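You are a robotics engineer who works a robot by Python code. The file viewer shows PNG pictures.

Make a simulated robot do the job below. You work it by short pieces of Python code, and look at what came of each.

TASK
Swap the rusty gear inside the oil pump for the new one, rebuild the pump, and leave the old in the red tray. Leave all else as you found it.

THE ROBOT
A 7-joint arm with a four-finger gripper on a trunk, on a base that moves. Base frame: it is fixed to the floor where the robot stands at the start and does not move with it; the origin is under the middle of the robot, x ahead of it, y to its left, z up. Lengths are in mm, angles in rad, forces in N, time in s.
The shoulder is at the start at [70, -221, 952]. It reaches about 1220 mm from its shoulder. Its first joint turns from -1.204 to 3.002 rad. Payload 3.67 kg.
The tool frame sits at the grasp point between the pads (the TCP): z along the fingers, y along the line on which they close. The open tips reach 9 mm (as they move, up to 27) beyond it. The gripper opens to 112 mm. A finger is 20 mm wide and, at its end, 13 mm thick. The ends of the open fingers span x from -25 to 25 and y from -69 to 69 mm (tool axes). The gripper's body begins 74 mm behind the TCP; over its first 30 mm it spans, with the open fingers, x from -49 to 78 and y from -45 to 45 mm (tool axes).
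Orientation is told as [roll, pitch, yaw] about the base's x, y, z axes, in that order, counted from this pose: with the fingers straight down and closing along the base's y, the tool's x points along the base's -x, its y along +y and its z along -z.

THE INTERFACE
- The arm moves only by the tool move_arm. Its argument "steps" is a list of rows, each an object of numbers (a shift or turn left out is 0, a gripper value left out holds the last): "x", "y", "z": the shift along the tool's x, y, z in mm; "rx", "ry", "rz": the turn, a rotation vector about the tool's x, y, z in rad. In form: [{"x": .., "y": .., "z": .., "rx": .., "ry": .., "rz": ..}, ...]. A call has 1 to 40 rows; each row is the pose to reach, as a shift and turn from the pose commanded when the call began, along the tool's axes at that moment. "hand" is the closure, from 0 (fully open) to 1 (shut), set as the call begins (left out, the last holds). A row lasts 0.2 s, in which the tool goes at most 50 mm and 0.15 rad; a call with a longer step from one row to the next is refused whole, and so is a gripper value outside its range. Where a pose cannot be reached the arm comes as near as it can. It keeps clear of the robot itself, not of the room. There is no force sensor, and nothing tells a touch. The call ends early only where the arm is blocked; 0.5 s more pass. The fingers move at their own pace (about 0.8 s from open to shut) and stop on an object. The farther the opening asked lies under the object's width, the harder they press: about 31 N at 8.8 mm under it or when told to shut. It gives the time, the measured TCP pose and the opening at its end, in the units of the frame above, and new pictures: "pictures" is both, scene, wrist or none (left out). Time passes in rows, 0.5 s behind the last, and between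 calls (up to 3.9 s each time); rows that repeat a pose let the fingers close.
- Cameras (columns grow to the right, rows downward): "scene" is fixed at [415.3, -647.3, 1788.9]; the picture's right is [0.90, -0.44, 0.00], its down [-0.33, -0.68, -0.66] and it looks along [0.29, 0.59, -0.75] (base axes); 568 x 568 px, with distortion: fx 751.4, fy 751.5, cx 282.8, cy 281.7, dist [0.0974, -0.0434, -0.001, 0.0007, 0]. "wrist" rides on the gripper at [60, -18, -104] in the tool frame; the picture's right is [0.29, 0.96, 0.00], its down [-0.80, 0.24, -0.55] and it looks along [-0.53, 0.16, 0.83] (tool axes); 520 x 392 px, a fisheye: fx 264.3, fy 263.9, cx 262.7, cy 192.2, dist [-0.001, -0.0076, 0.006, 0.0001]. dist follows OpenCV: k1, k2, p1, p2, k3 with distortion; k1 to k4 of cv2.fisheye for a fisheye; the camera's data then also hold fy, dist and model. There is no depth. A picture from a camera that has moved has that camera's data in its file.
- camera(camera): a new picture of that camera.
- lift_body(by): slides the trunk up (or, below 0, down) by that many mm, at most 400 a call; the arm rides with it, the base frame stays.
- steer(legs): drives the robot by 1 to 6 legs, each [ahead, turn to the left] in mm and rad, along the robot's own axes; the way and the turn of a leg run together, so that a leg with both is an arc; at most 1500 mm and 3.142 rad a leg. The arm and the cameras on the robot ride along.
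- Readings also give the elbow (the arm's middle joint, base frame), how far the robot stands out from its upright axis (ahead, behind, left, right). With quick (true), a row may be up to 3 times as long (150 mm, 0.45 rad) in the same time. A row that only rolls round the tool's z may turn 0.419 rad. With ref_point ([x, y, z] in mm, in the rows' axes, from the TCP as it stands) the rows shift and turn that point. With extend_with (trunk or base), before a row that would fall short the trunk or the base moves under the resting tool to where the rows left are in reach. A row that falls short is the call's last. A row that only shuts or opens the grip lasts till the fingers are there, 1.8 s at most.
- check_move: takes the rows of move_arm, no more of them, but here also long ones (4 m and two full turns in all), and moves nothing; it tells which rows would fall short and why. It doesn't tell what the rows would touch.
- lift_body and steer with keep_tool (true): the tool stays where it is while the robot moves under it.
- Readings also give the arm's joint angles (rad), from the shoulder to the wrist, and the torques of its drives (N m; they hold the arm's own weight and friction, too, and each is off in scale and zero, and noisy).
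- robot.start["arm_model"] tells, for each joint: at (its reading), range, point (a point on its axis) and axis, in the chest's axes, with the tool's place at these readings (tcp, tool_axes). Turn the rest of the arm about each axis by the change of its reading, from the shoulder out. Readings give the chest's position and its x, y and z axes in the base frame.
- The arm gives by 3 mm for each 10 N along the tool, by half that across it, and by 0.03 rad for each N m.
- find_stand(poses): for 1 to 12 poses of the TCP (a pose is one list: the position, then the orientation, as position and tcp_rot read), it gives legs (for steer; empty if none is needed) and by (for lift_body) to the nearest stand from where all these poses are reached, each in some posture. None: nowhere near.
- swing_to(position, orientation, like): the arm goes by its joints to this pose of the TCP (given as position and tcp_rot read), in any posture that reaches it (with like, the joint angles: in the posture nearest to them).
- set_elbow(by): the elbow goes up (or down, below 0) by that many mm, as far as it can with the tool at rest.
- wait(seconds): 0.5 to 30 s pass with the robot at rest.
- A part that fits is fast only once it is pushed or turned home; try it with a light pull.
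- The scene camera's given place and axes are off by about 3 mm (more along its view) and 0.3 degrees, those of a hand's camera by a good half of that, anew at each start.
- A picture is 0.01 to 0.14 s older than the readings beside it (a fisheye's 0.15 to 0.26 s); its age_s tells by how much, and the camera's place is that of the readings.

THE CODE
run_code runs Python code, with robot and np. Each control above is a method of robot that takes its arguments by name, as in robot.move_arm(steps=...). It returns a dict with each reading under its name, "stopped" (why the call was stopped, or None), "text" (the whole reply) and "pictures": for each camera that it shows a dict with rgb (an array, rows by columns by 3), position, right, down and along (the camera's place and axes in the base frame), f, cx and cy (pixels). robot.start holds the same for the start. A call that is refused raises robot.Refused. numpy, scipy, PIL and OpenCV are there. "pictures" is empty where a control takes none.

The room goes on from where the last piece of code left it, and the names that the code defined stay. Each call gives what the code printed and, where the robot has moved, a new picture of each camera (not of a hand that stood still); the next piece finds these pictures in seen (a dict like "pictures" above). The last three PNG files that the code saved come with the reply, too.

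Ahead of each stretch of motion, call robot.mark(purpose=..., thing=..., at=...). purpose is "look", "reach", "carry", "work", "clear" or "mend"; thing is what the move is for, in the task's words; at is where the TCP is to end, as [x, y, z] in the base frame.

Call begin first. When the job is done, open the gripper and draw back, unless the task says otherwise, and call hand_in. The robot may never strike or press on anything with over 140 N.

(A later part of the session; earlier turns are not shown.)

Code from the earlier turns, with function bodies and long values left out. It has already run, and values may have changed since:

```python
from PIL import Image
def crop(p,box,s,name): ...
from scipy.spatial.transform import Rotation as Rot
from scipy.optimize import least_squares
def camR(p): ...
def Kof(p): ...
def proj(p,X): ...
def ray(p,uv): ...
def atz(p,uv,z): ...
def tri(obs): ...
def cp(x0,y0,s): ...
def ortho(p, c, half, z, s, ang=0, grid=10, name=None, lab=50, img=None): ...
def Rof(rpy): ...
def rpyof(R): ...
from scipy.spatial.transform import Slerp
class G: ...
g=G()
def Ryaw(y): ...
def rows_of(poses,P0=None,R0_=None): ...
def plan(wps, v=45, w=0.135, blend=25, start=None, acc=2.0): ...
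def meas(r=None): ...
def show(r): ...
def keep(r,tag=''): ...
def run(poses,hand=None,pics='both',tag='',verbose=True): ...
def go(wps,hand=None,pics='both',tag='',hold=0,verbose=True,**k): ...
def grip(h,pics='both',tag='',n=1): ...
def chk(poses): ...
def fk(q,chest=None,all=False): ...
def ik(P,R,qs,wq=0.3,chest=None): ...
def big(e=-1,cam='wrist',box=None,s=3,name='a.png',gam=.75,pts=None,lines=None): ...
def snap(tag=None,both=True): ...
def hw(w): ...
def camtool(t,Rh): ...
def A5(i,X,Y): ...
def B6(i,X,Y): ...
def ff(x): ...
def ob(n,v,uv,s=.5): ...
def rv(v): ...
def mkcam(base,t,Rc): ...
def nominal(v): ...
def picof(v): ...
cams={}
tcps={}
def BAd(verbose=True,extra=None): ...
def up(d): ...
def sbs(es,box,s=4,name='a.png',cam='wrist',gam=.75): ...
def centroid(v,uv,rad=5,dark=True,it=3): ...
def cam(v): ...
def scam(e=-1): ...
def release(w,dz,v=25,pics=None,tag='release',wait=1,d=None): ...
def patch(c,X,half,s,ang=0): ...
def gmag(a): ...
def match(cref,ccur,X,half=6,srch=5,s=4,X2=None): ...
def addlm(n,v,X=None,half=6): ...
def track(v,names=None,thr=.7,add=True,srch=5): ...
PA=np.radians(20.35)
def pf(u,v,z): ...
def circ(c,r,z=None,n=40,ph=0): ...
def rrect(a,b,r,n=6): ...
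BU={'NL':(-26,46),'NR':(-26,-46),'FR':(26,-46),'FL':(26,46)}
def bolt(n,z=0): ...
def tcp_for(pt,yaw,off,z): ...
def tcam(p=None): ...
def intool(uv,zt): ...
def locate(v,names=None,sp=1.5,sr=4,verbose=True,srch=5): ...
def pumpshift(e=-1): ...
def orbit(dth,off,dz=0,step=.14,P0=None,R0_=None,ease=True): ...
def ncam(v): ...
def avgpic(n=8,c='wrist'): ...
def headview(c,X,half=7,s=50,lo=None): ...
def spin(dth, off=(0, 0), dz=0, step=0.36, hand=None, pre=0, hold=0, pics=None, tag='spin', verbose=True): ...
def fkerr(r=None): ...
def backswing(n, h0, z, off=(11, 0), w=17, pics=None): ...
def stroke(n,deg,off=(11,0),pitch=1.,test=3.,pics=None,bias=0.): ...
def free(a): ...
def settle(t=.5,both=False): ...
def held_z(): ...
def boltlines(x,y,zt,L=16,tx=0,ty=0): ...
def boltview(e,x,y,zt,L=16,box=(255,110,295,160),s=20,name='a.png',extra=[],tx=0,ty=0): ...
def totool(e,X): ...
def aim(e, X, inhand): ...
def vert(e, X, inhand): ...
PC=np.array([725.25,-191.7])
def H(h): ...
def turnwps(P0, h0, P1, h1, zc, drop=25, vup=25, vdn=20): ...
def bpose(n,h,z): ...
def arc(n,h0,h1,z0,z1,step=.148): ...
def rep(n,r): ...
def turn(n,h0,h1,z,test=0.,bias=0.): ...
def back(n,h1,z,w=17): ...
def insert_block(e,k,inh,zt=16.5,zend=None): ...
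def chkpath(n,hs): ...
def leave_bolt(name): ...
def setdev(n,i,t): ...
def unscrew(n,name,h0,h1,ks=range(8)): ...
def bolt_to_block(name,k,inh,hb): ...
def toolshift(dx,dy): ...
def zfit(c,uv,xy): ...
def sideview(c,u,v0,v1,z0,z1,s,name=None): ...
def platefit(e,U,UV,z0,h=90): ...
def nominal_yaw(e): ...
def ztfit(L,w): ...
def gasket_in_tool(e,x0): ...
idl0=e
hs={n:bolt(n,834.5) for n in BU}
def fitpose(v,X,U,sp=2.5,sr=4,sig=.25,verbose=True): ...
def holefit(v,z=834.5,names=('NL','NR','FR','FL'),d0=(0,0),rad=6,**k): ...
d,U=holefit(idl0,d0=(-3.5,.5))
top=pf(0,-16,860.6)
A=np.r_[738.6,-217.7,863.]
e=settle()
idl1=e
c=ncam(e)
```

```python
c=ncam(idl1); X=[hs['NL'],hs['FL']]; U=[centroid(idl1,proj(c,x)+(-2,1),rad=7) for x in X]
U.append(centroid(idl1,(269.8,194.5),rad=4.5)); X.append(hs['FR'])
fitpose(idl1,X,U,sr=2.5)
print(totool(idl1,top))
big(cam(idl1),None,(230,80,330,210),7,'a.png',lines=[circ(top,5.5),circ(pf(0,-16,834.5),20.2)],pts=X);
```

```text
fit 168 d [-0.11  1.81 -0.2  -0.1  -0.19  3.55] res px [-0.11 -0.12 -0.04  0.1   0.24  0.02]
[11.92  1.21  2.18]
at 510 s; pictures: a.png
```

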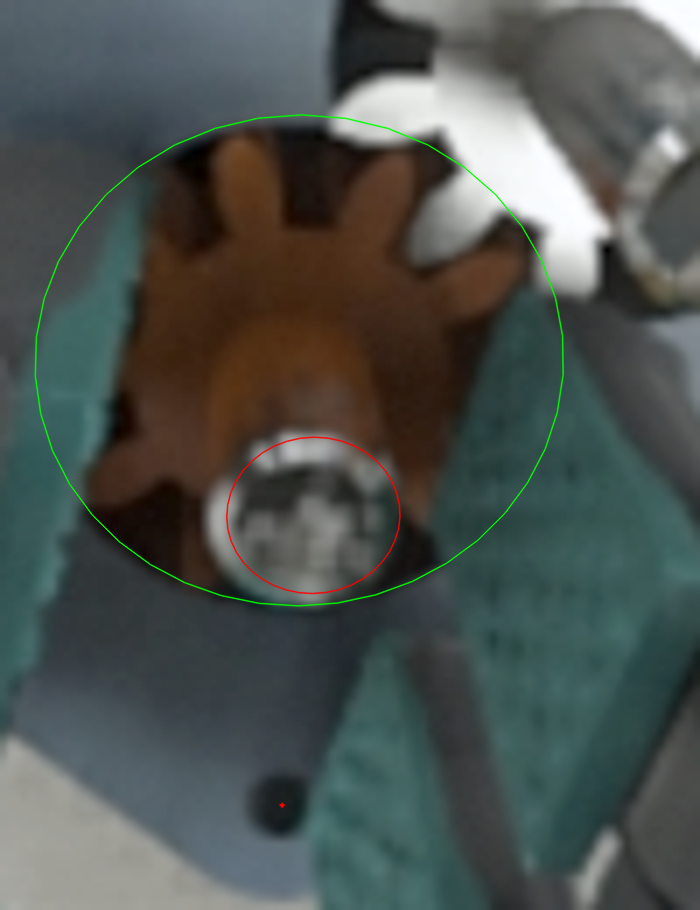

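```python
Pn=g.P+g.R@np.array([0,.9,0])
run([(Pn,g.R)]*3,1,None,'grip idler'); idlP=g.P.copy(); idlR=g.R.copy()
e=settle(); idl2=e
c=ncam(e); X=[hs['NL'],hs['FL']]; U=[centroid(e,proj(c,x)+(-2,1),rad=7) for x in X]
fitpose(e,X,U,sr=2.5); print(totool(e,top))
big(cam(e),None,(200,60,360,220),6,'a.png',lines=[circ(top,5.5),circ(pf(0,-16,834.5),20.2)],pts=X);
```

```text
[169] grip idler t 511.1 P [ 739.3 -217.9  862.4] err [ 0.07 -0.84 -0.6 ] rerr(mrad) [ 0.74 -4.95 -0.7 ] w 12.0 stop None 
   q [2.606, 0.157, 0.147, 1.796, -0.281, -0.841, 1.016] tau [42.67, -4.65, 2.09, -14.38, 0.03, 0.05, 0.11] chest z 952.3
fit 170 d [-0.36  1.76 -0.14  0.1  -0.18  1.1 ] res px [-0.07  0.08  0.1  -0.08]
[11.78  0.49  2.25]
at 512 s; pictures: scene, wrist, a.png
```

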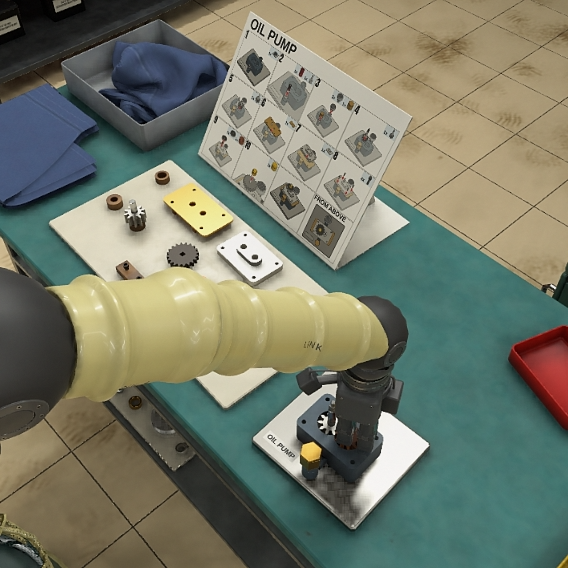

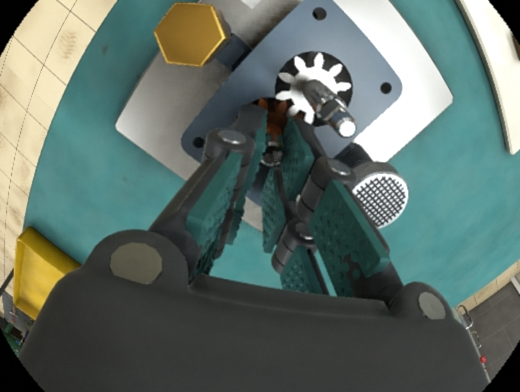

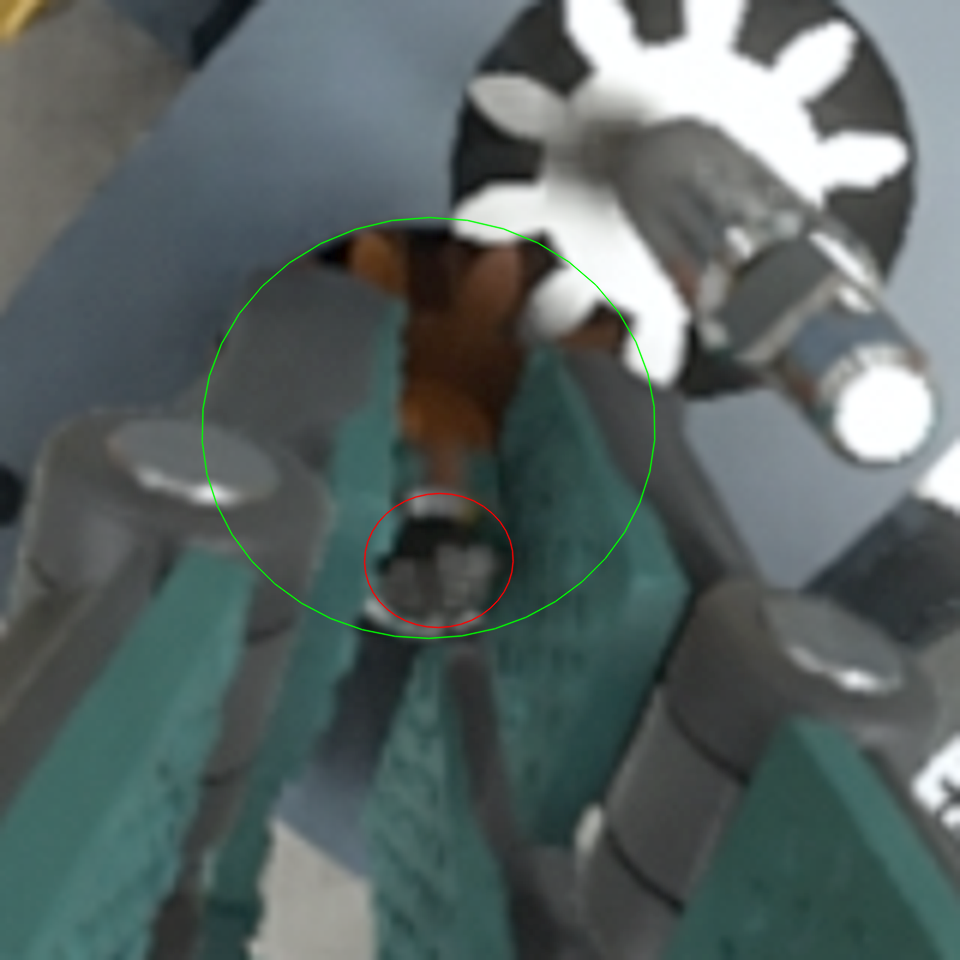

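```python
robot.mark(purpose='work',thing='rusty gear',at=[float(idlP[0]),float(idlP[1]),float(idlP[2]+50)])
go([(idlP+[0,0,7],None,4)],pics='both',tag='pull idler',acc=1.)
big(-1,'wrist',(200,60,360,220),6,'a.png');
```

```text
[171] pull idler t 512.5 P [ 740.6 -217.6  869.2] err [ 1.37 -0.54 -0.8 ] rerr(mrad) [ 0.74 -4.95 -0.7 ] w 12.0 stop None 
   q [2.615, 0.157, 0.148, 1.789, -0.278, -0.857, 1.012] tau [43.78, -4.86, 2.16, -14.83, 0.26, 0.3, 0.14] chest z 952.3
at 513 s; pictures: scene, wrist, a.png
```

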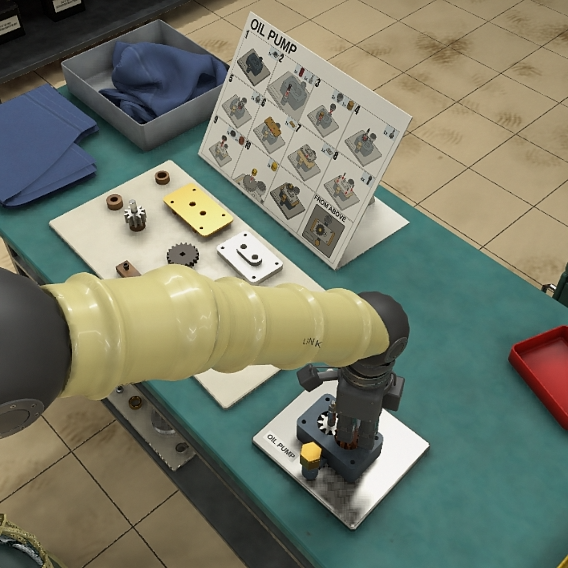

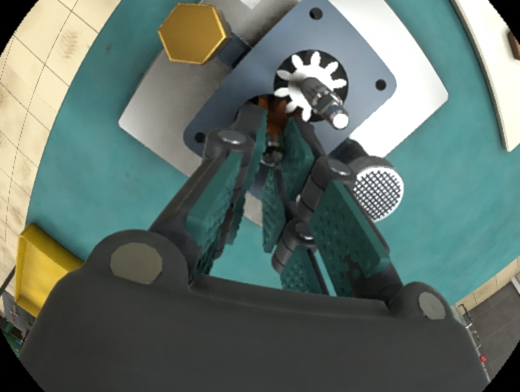

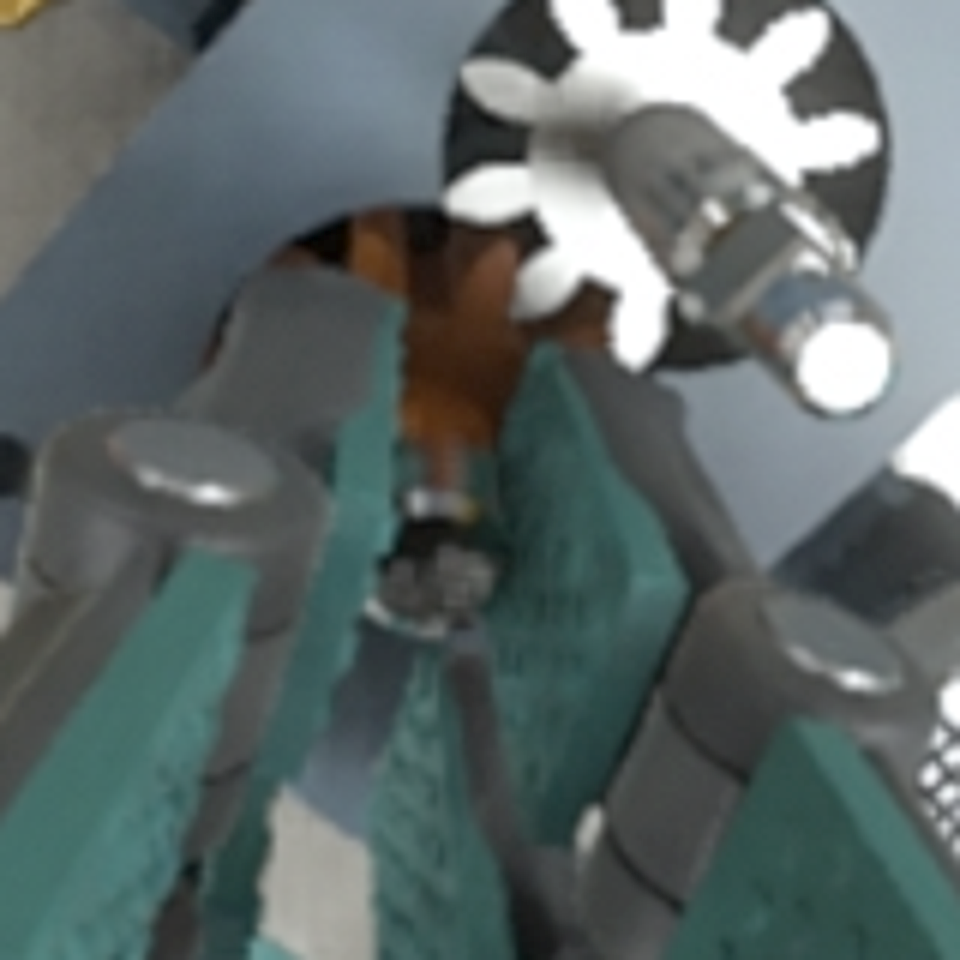

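```python
go([(idlP+[0,0,48],None,12)],pics=None,tag='idler out',acc=1.5)
e=settle(both=True); idlRef=e
big(e,'wrist',(170,0,400,220),4.5,'a.png'); big(e,'scene',(280,370,420,510),7,'b.png');
```

```text
[172] idler out t 513.9 P [ 739.3 -218.2  910.4] err [ 0.07 -1.14 -0.6 ] rerr(mrad) [-0.67 -6.37 -0.7 ] w 12.0 stop None 
   q [2.662, 0.157, 0.152, 1.765, -0.262, -0.927, 1.0] tau [43.56, -5.29, 1.78, -15.82, -0.04, 0.21, 0.27] chest z 952.3
at 514 s; pictures: scene, wrist, a.png, b.png
```

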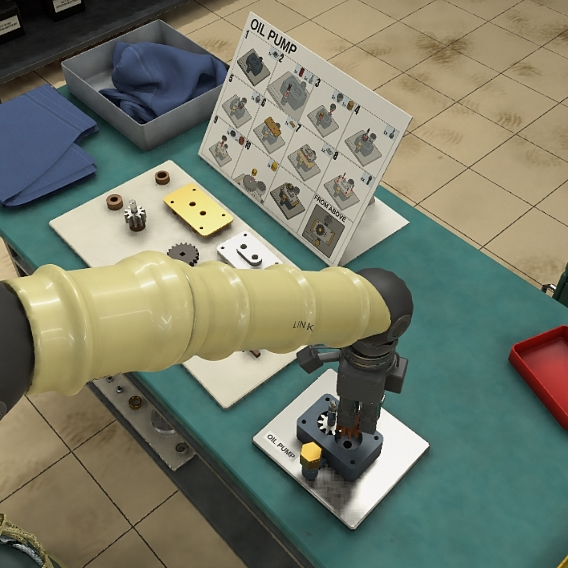

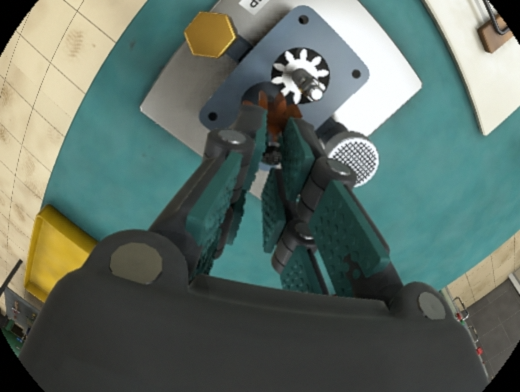

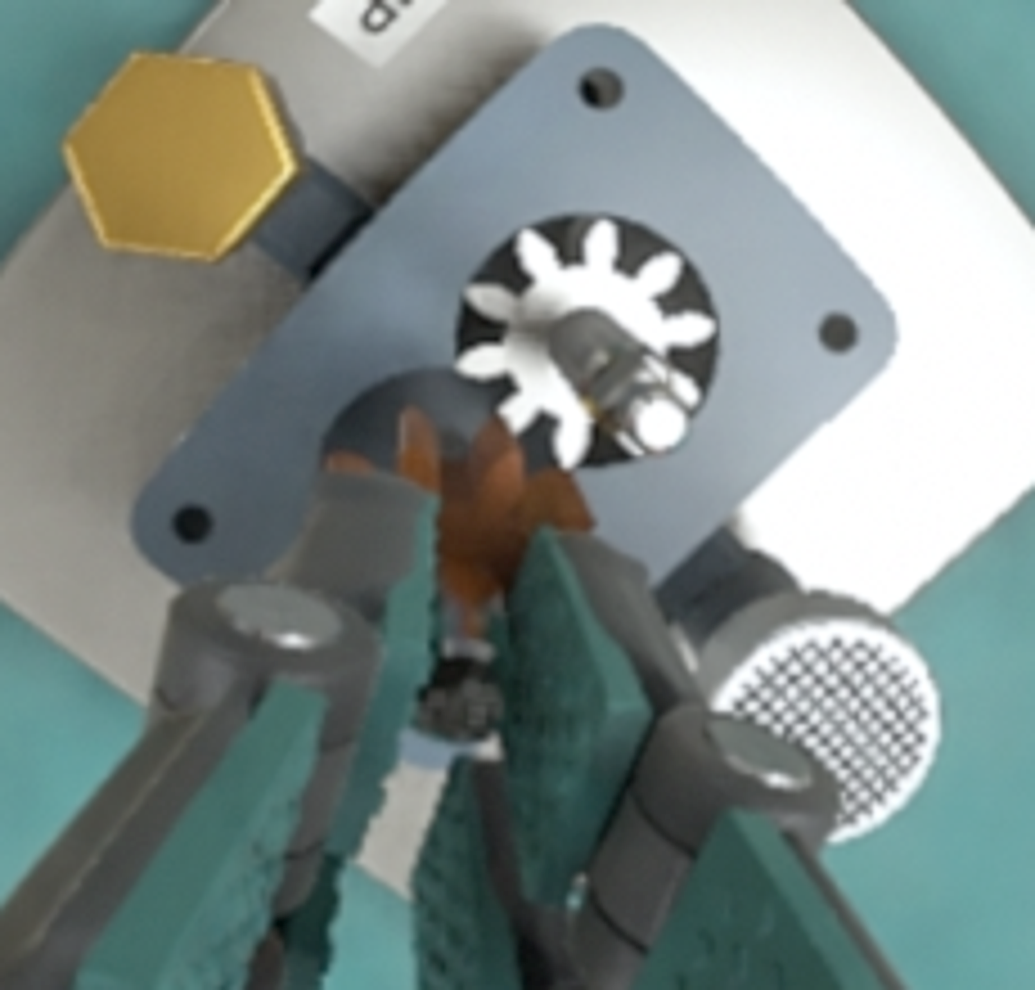

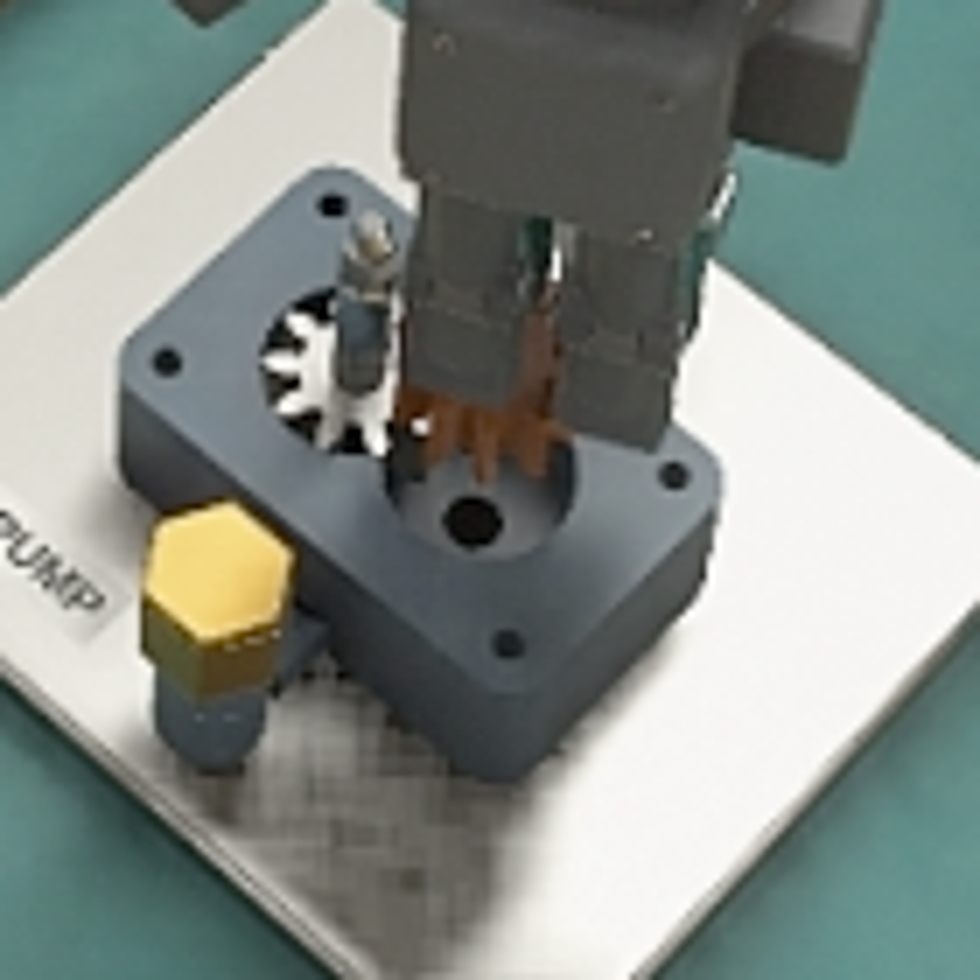

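```python
d,U=holefit(idlRef,names=('NL','NR','FL'),d0=(-2,.5)); print(totool(idlRef,top))
sc=scam(idlRef)
for z in (805,810,815,820,834.5): print(z,proj(sc,pf(0,-16,z)).round(1))
print([ (n,proj(sc,hs[n]).round(1)) for n in hs])
res=[]
for i,e in enumerate(g.log):
    if 'wrist' in e['pics']:
        a=e['pics']['wrist']['rgb'].astype(int); m=(a[...,0]>110)&(a[...,0]>2.2*a[...,1])&(a[...,0]>2.2*a[...,2])&(abs(a[...,1]-a[...,2])<20)
        res.append((int(m.sum()),i,e['tag']))
print(sorted(res)[::-1][:12])
a=picof('st')['rgb']; Image.fromarray(a).resize((1040,784)).save('a.png')
big(idlRef,'scene',(470,300,568,460),6,'b.png');
```

```text
fit 173 d [ 0.16  2.53 -0.12  0.64 -0.2   2.96] res px [-0.09 -0.1   0.1   0.03  0.02  0.06]
[11.65 -0.28 50.27]
805 [346.7 446. ]
810 [346.9 444.3]
815 [347.1 442.6]
820 [347.3 440.8]
834.5 [347.9 435.7]
[('NL', array([303.4, 420.9])), ('NR', array([352.4, 461.3])), ('FR', array([376., 437.])), ('FL', array([327.2, 398.5]))]
[(1418, 21, 'over NL'), (1412, 23, 'at NL2'), (1257, 22, 'at NL'), (1246, 27, 'turn NL2'), (1143, 88, 'settle'), (1000, 25, 'pull NL'), (1000, 24, 'NL gripped'), (964, 31, 'back NL'), (958, 30, 'open NL'), (920, 28, 'pull NL'), (862, 137, 'left'), (862, 135, 'settle')]
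at 514 s; pictures: a.png, b.png
```

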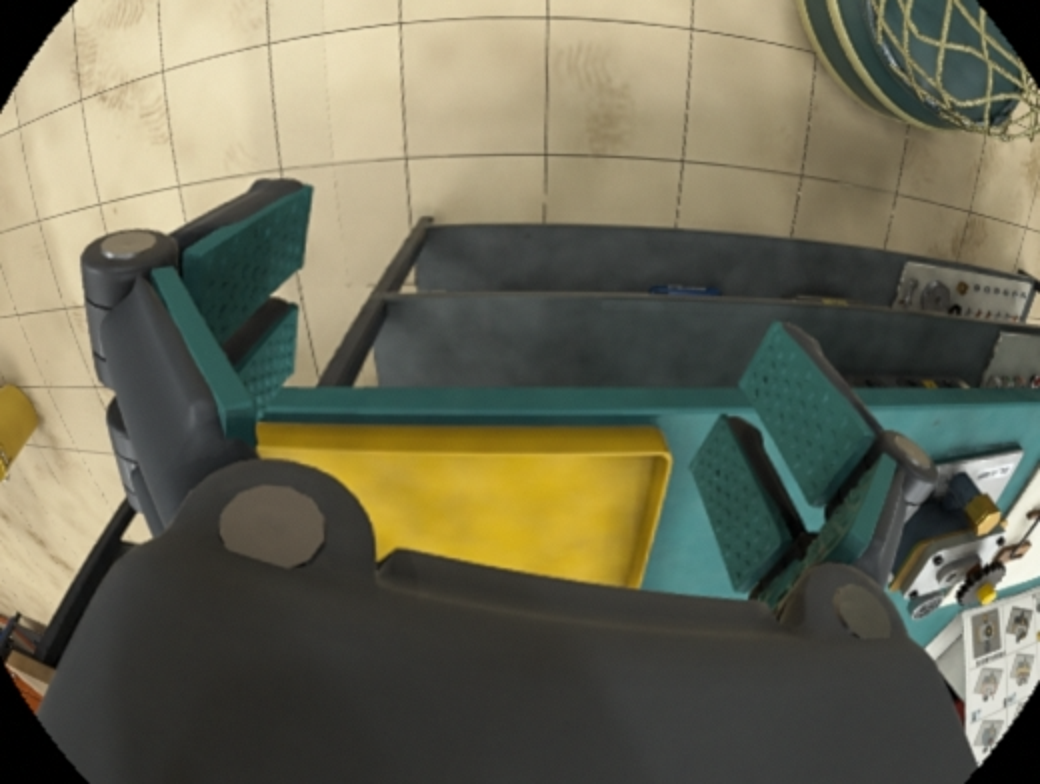

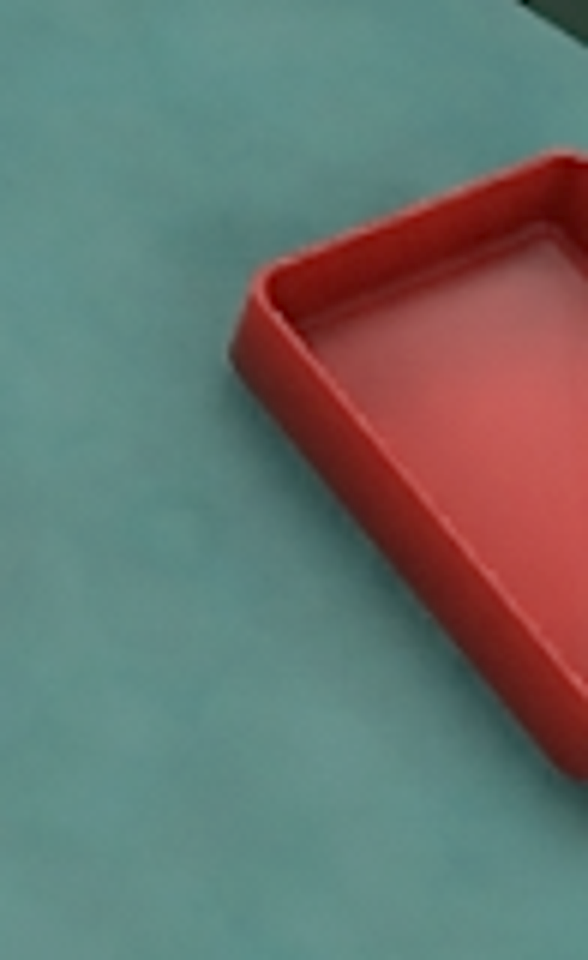

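```python
print(atz(sc,(508.3,359.2),786),atz(sc,(565.8,430),786))
for z in (810,816,822,828): print(z,atz(sc,(512.5,346.7),z),atz(sc,(564,325.5),z))
print(atz(sc,(470+548/6,300+230/6),789))
big(21,'wrist',None,2,'a.png'); big(137,'wrist',None,2,'b.png'); ortho(sc,(1090,-240),(120,150),789,3,grid=20,name='c.png',lab=100);
```

```text
[1046.08 -175.32  786.  ] [1042.68 -315.46  786.  ]
810 [1051.76 -170.    810.  ] [1151.65 -171.46  810.  ]
816 [1047.86 -172.95  816.  ] [1147.13 -174.4   816.  ]
822 [1043.95 -175.9   822.  ] [1142.62 -177.34  822.  ]
828 [1040.05 -178.85  828.  ] [1138.1  -180.28  828.  ]
[1146.26 -180.18  789.  ]
at 514 s; pictures: a.png, b.png, c.png
```

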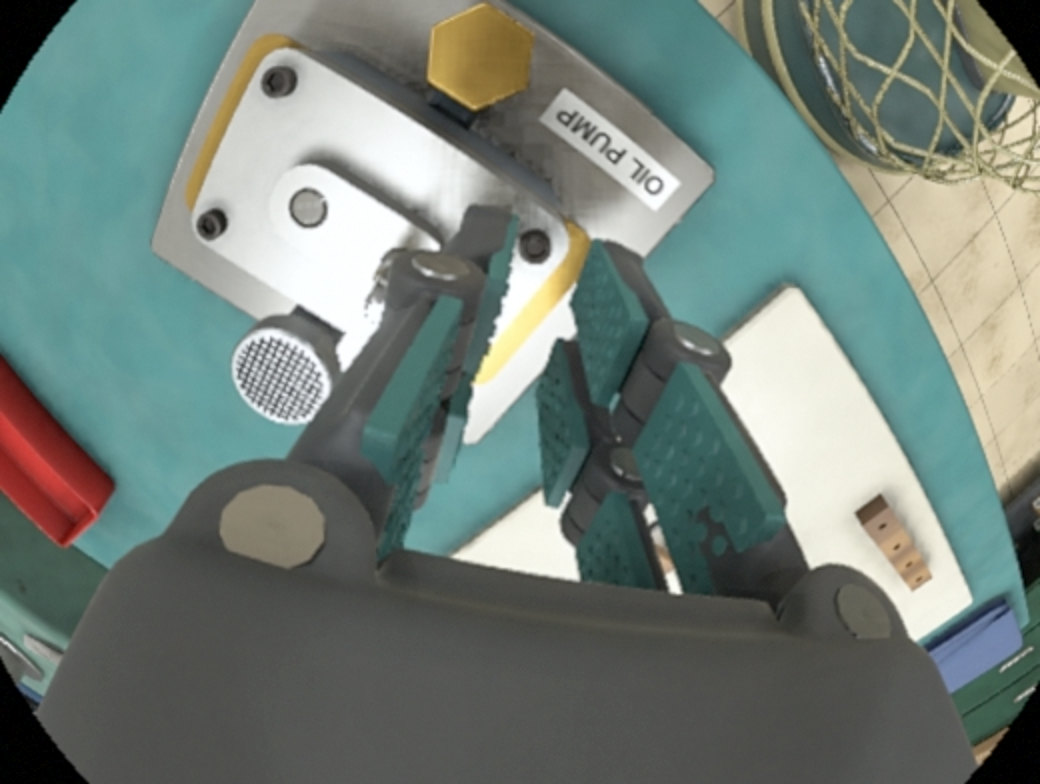

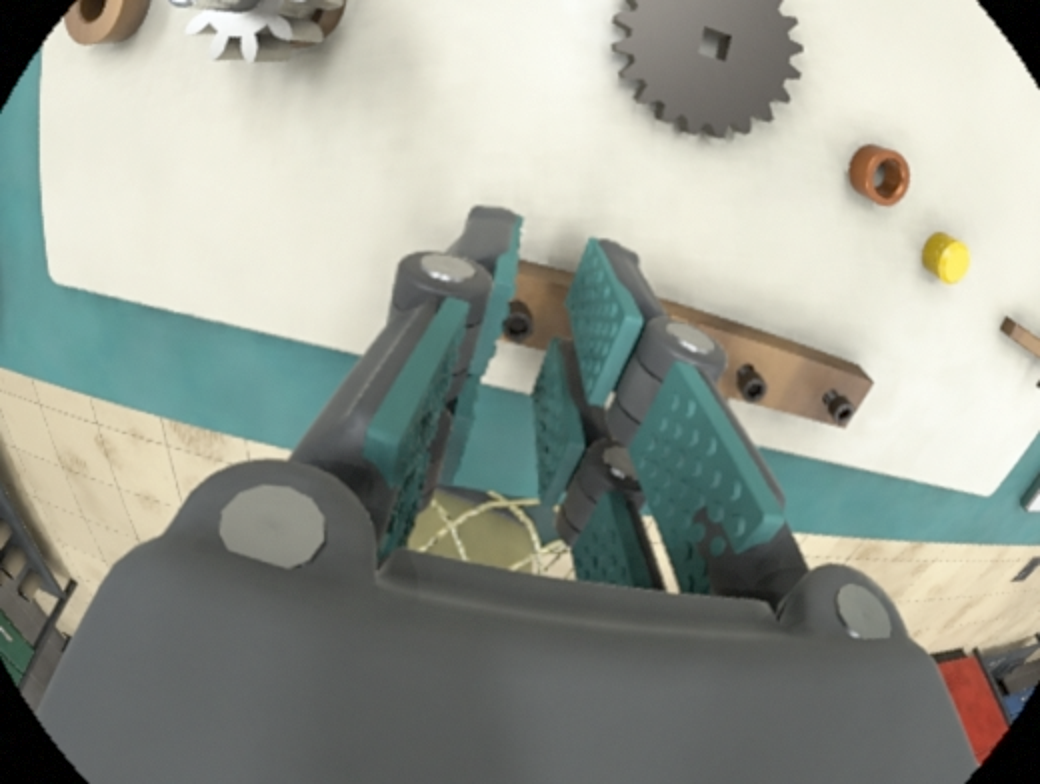

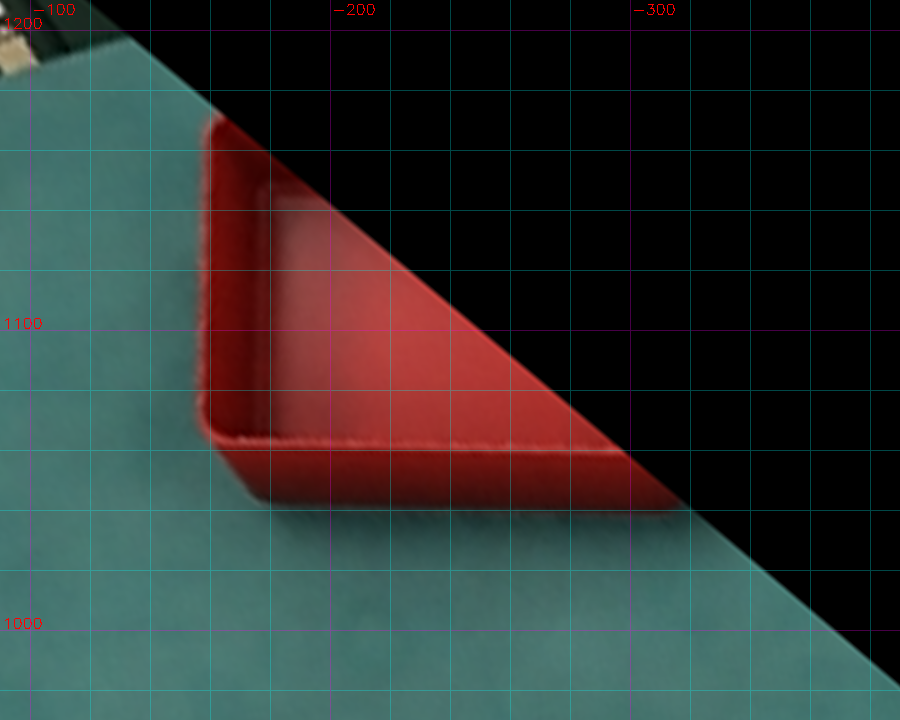

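```python
Rt=Rof([0,-.58,0]); Pt=np.array([1092.,-235,851.5])
Rm=Slerp([0,1],Rot.from_matrix(np.array([g.R,Rt])))(.9).as_matrix()
wp=[(g.P+[8,-4,28],None,25),(np.array([1075.,-235,930]),Rm),(Pt+[0,0,16],Rt,25)]
p=plan(wp,blend=30); print(len(p)); chk(p+[(Pt,Rt)])
robot.mark(purpose='carry',thing='rusty gear',at=Pt.tolist())
run(p,None,None,'over tray'); e=settle(both=True); tr0=e
big(e,'scene',(448,270,568,430),6,'a.png'); big(e,'wrist',None,2,'b.png');
```

```text
14
every row is in reach
[174] over tray t 517.7 P [1091.7 -235.   868.3] err [-0.3  0.   0.8] rerr(mrad) [-2.51  3.   -0.64] w 12.0 stop None 
   q [2.15, 0.183, 0.318, 1.028, -0.571, -0.621, 0.298] tau [61.92, -4.97, 3.9, -18.86, -0.1, 1.13, 0.17] chest z 952.6
at 518 s; pictures: scene, wrist, a.png, b.png
```

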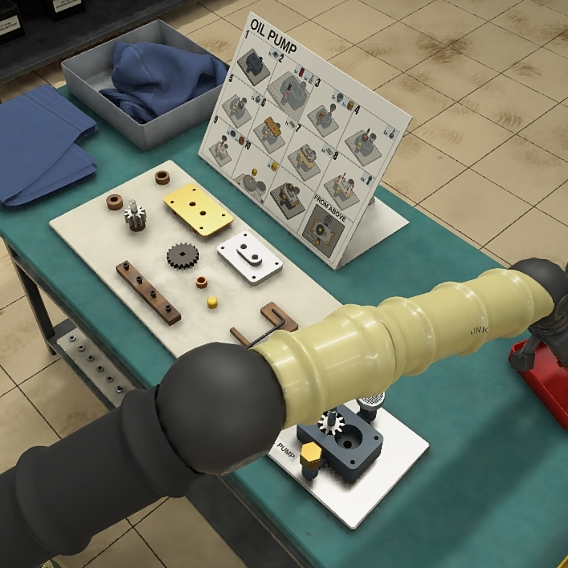

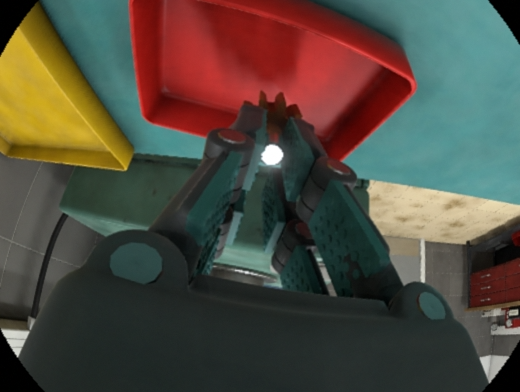

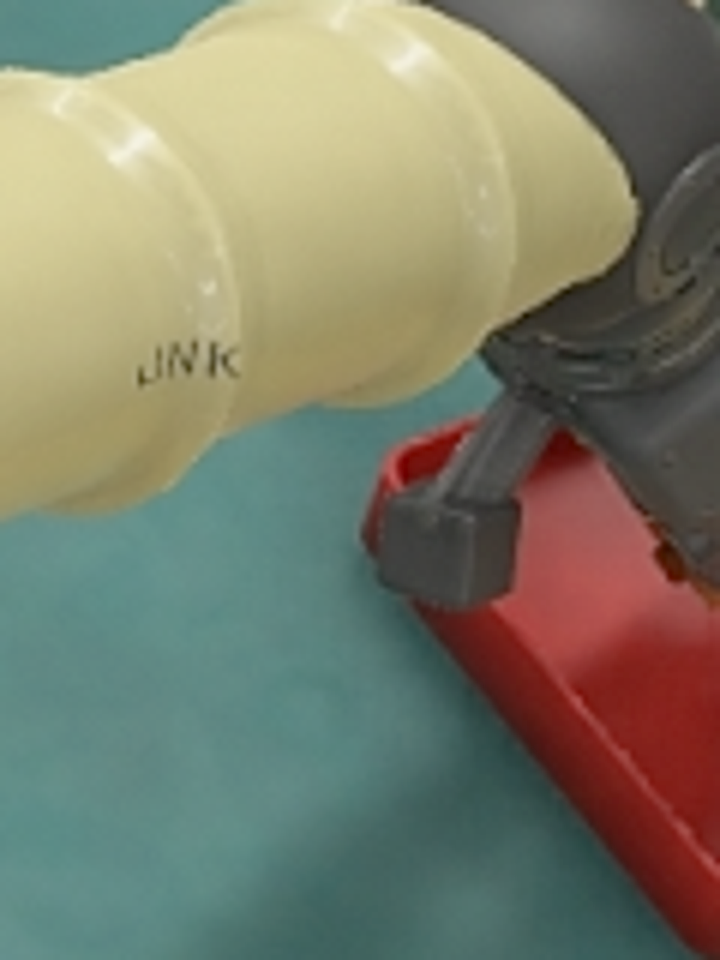

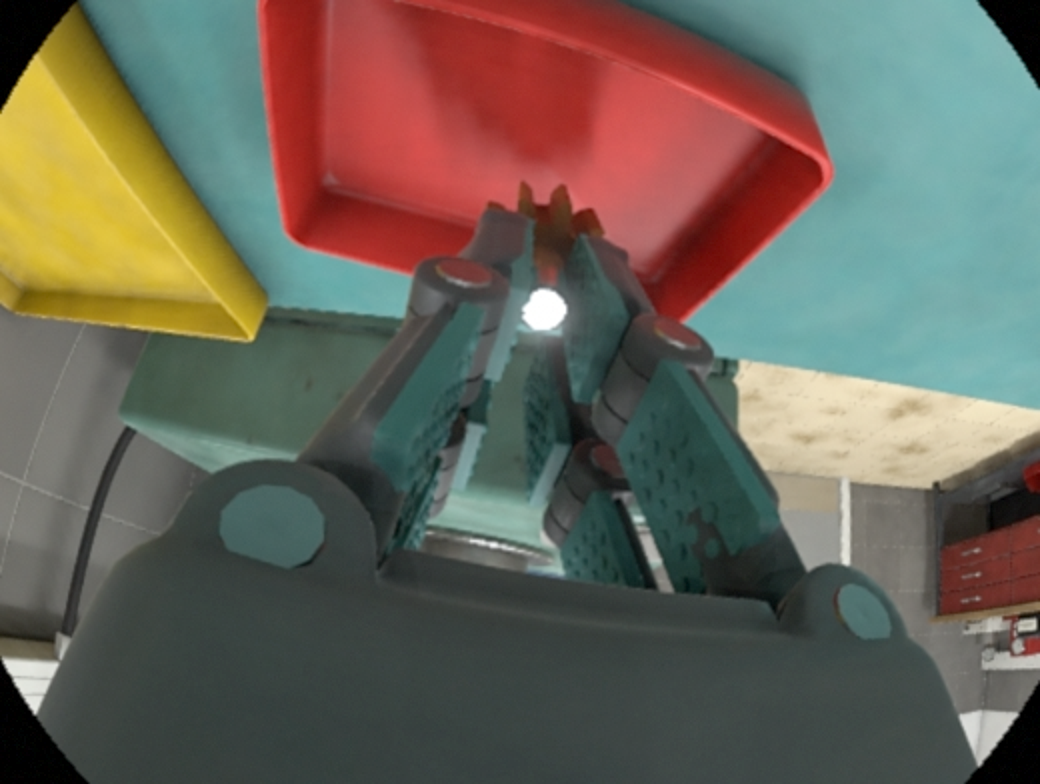

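```python
c=ncam(tr0)
def tri2(L):
    A=np.zeros((3,3)); b=np.zeros(3)
    for cc,uv in L:
        d=ray(cc,uv); d=d/np.linalg.norm(d); M=np.eye(3)-np.outer(d,d); A+=M; b+=M@cc['position']
    X=np.linalg.solve(A,b); return X,[np.round(proj(cc,X)-uv,1) for cc,uv in L]
print(tri2([(c,(322.5,139)),(sc,(561.0,338.0))]))
print(tri2([(c,(412,87)),(sc,(513.5,346.7))]))
print(atz(c,(165,90),789),atz(c,(148,120),818))
big(tr0,'wrist',(280,40,440,180),6,'a.png',gam=1.1);
```

```text
(array([1142.04, -183.69,  794.4 ]), [array([1.7, 1. ]), array([0.6, 0.8])])
(array([1052.34, -171.25,  811.01]), [array([-0. ,  0.2]), array([-0.1,  0.1])])
[1140.91 -314.89  789.  ] [1143.94 -317.36  818.  ]
at 518 s; pictures: a.png
```

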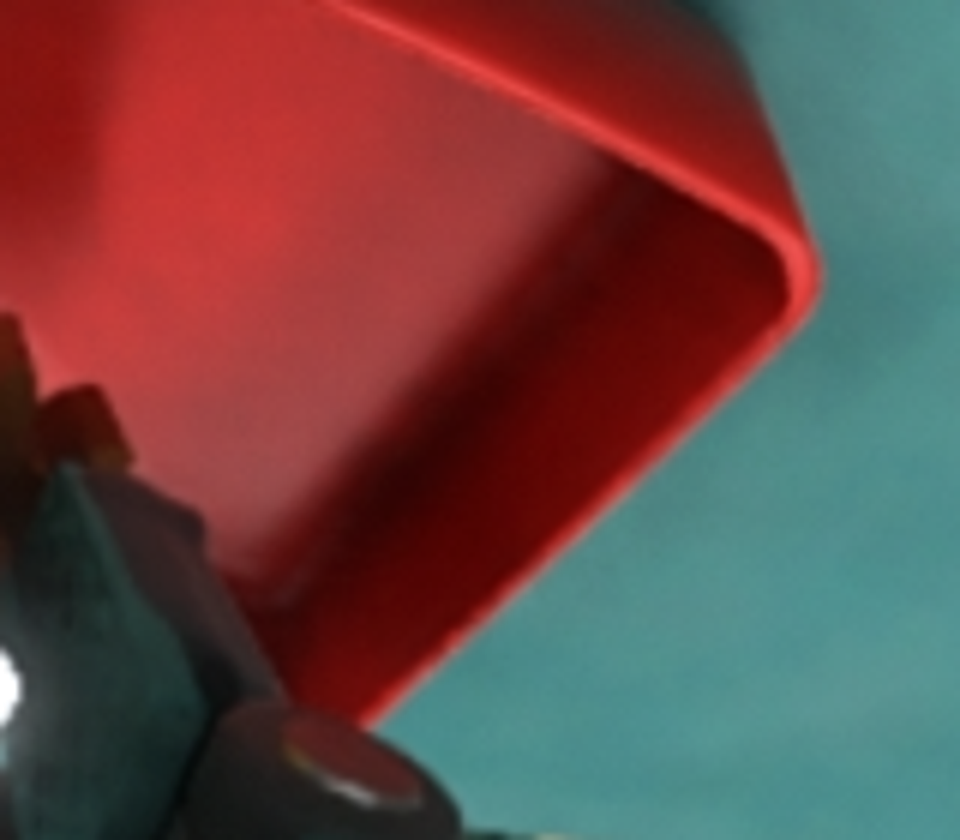

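```python
print(tri2([(c,(327.3,140.3)),(sc,(561.0,337.3))]))
go([(np.array([1090.,-237,850]),None,8)],pics=None,tag='into tray',acc=1.5); e=settle(both=True); tr1=e
show(g.log[e]['r']); sbs([tr0,tr1],(220,60,340,180),4.5,'a.png'); big(e,'scene',(488,310,568,430),8,'b.png');
```

```text
(array([1146.37, -178.87,  790.07]), [array([0.1, 0. ]), array([0., 0.])])
[176] into tray t 519.4 P [1090.  -237.8  850.8] err [ 0.  -0.8  0.8] rerr(mrad) [-2.51  3.   -2.64] w 12.0 stop None 
   q [2.14, 0.183, 0.307, 1.044, -0.572, -0.595, 0.304] tau [63.03, -6.14, 4.13, -17.52, -0.23, 1.19, 0.07] chest z 952.6
t 519.9 P [1090.  -237.8  850.8] err [ 0.  -0.8  0.8] rerr(mrad) [-2.51  3.   -2.64] w 12.0 stop None 
   q [2.14, 0.183, 0.307, 1.044, -0.572, -0.595, 0.304] tau [63.7, -5.69, 5.13, -17.21, -0.25, 1.18, 0.09] chest z 952.6
at 520 s; pictures: scene, wrist, a.png, b.png
```

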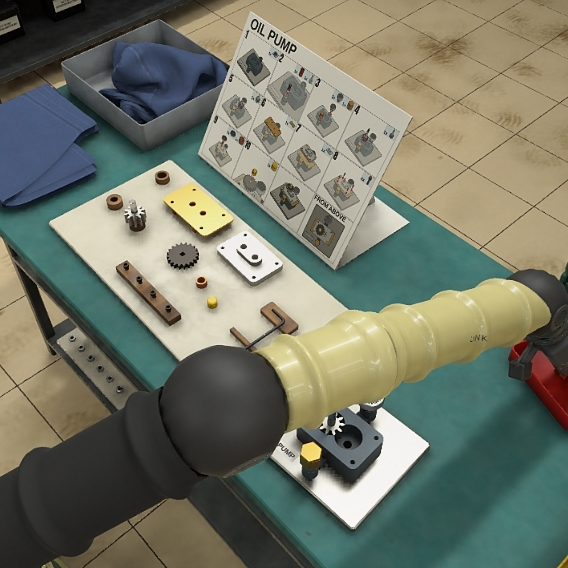

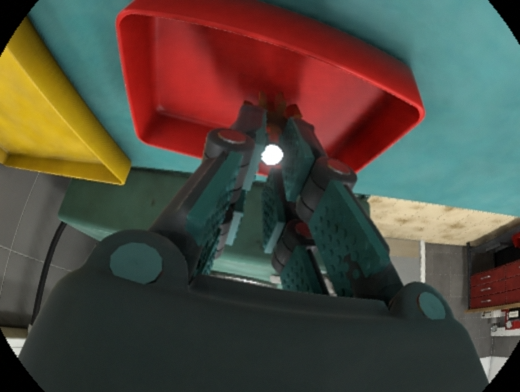

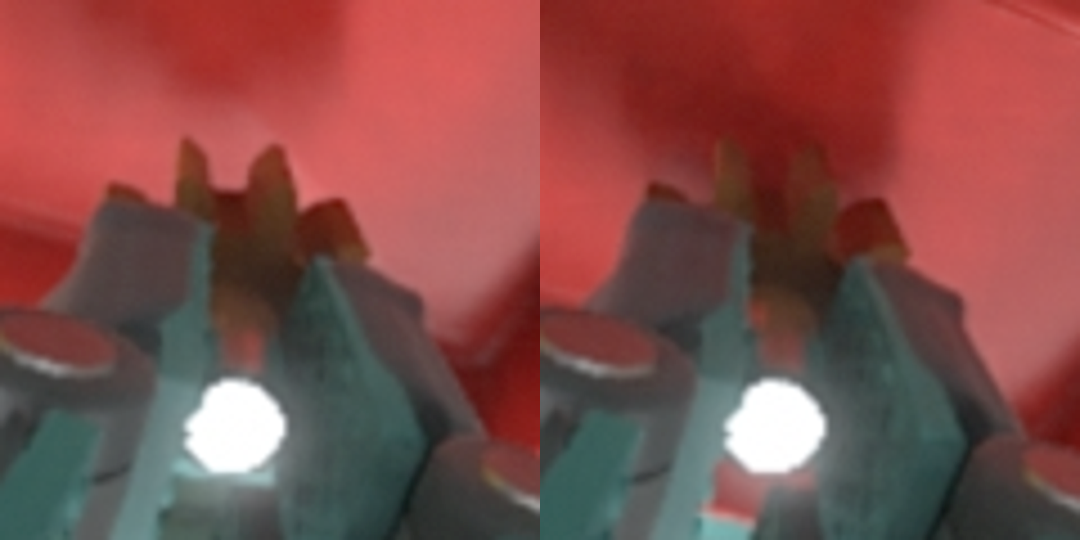

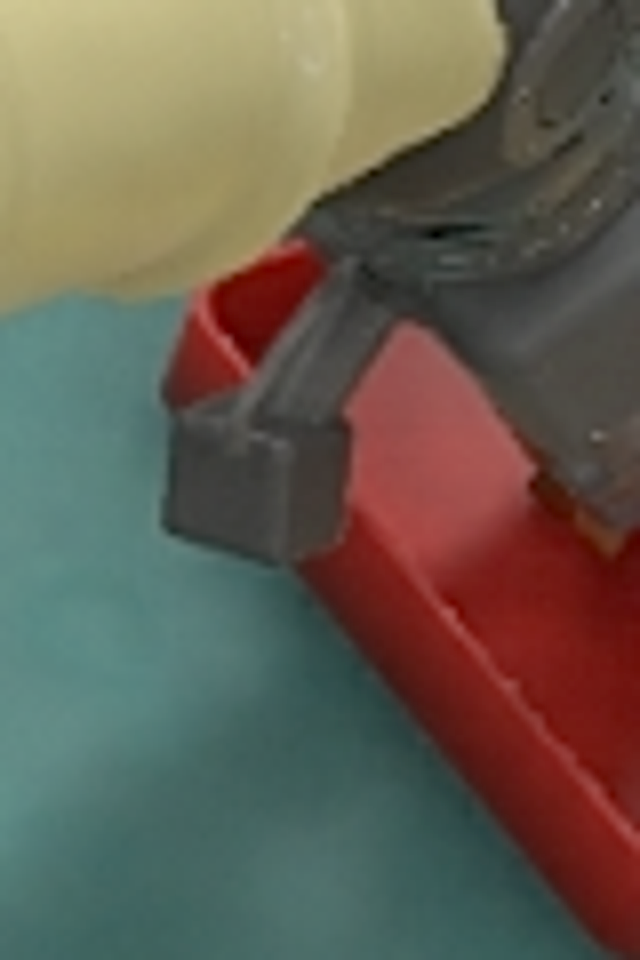

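```python
tc=tcam(g.log[tr0]['pics']['wrist'])
def teeth(cx,cy,z,ph,r=19.2): a=np.radians(ph+36*np.arange(10)); return np.c_[cx+r*np.cos(a),cy+r*np.sin(a),np.full(10,z)]
for z in (28.3,44,48,52.3): print(z,proj(tc,teeth(11.7,-.2,z,-11)[[9,0,1,2]]).round(1).tolist())
print((220+188/4.5-.5,60+138/4.5-.5),(220+276/4.5-.5,60+143/4.5-.5),(220+343/4.5-.5,60+199/4.5-.5))
big(tc,None,(230,70,320,170),10,'a.png',pts=np.r_[teeth(11.7,-.2,28.3,-11),teeth(11.7,-.2,52.3,-11)]);
```

```text
28.3 [[250.9, 102.3], [273.9, 97.6], [294.8, 107.0], [305.1, 125.8]]
44 [[252.0, 95.8], [272.7, 91.5], [291.7, 100.0], [301.1, 117.1]]
48 [[252.3, 94.3], [272.4, 90.1], [291.0, 98.4], [300.2, 115.1]]
52.3 [[252.5, 92.8], [272.2, 88.7], [290.2, 96.8], [299.3, 113.1]]
(261.27777777777777, 90.16666666666667) (280.8333333333333, 91.27777777777777) (295.72222222222223, 103.72222222222223)
at 520 s; pictures: a.png
```

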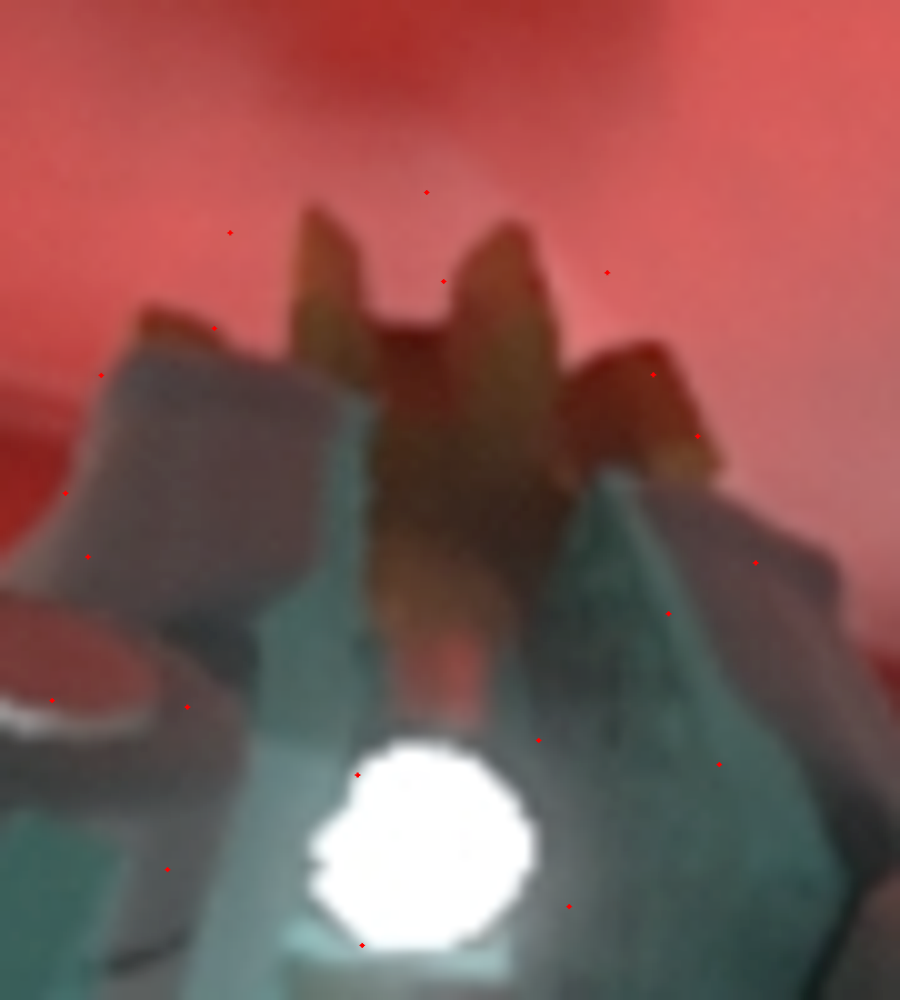

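```python
go([(g.P+[0,0,-3],None,3)],pics=None,tag='tray touch',acc=1); e=settle(both=False); tr2=e
show(g.log[e]['r']); sbs([tr1,tr2],(220,60,340,180),4.5,'a.png')
```

```text
[178] tray touch t 520.5 P [1090.3 -237.5  847.8] err [ 0.3 -0.5  0.8] rerr(mrad) [-3.34 -1.   -2.19] w 12.0 stop None 
   q [2.135, 0.192, 0.325, 1.045, -0.606, -0.595, 0.323] tau [62.32, -4.37, 4.02, -17.3, -0.03, 0.92, 0.13] chest z 952.7
t 521.0 P [1090.3 -237.5  847.8] err [ 0.3 -0.5  0.8] rerr(mrad) [-2.51  3.   -1.64] w 12.0 stop None 
   q [2.135, 0.192, 0.325, 1.045, -0.604, -0.597, 0.321] tau [60.53, -5.09, 3.97, -17.44, -0.17, 0.9, 0.09] chest z 952.6
at 521 s; pictures: scene, wrist, a.png
```

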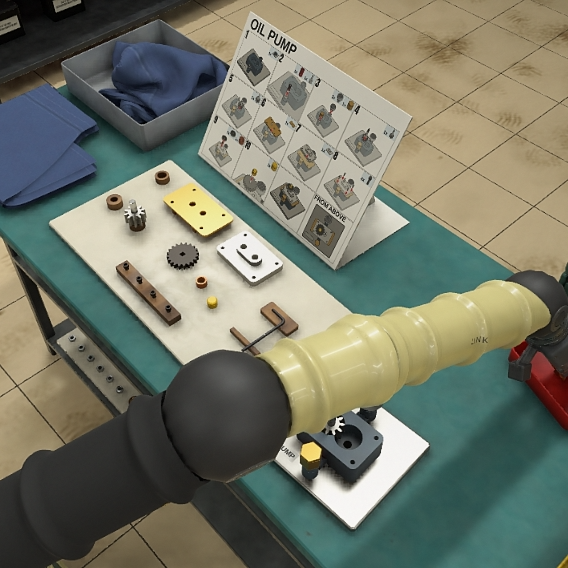

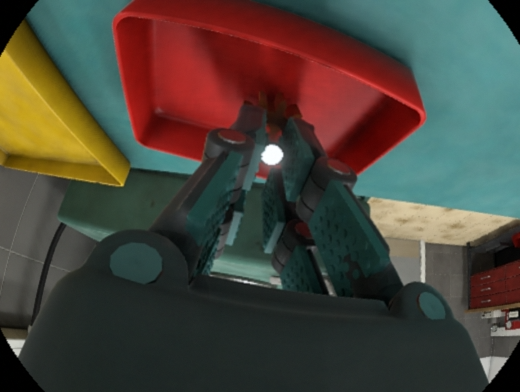

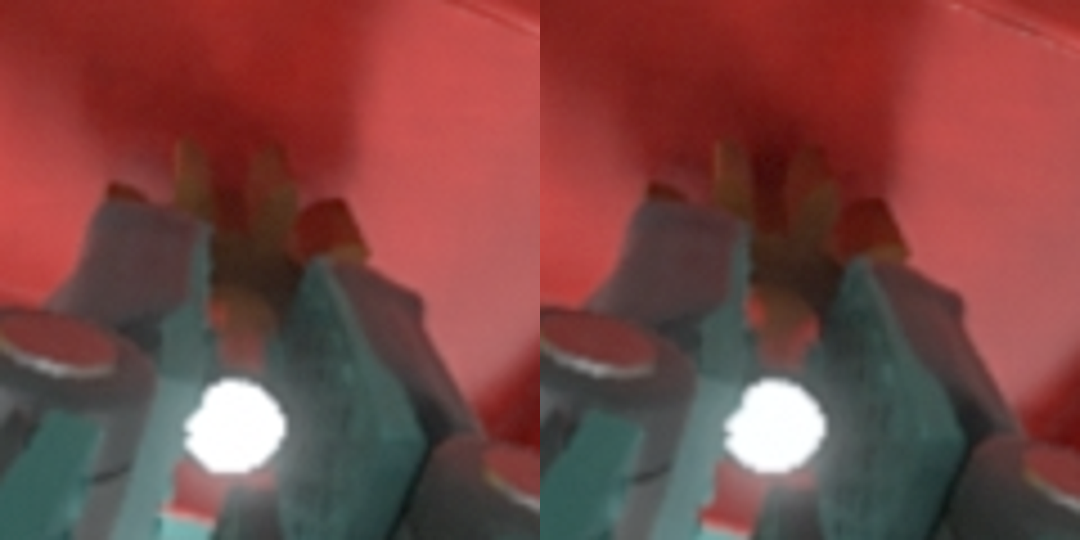

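```python
Pb=g.P-g.R[:,2]*45+[0,0,10]
robot.mark(purpose='clear',thing='rusty gear',at=Pb.tolist())
run([(g.P.copy(),g.R)]*2+plan([(Pb,None,22)],acc=1.5),hw(32),'both','left rusty'); trLeft=len(g.log)-1
big(trLeft,'wrist',(160,0,400,200),4,'a.png'); big(trLeft,'scene',(488,310,568,430),8,'b.png');
```

```text
[180] left rusty t 523.1 P [1066.2 -237.1  895.7] err [ 0.86 -0.1   1.06] rerr(mrad) [-2.51  1.   -0.64] w 32.1 stop None 
   q [2.231, 0.199, 0.309, 1.131, -0.595, -0.609, 0.335] tau [58.15, -5.02, 4.56, -16.88, 0.1, 0.88, 0.12] chest z 952.6
at 523 s; pictures: scene, wrist, a.png, b.png
```

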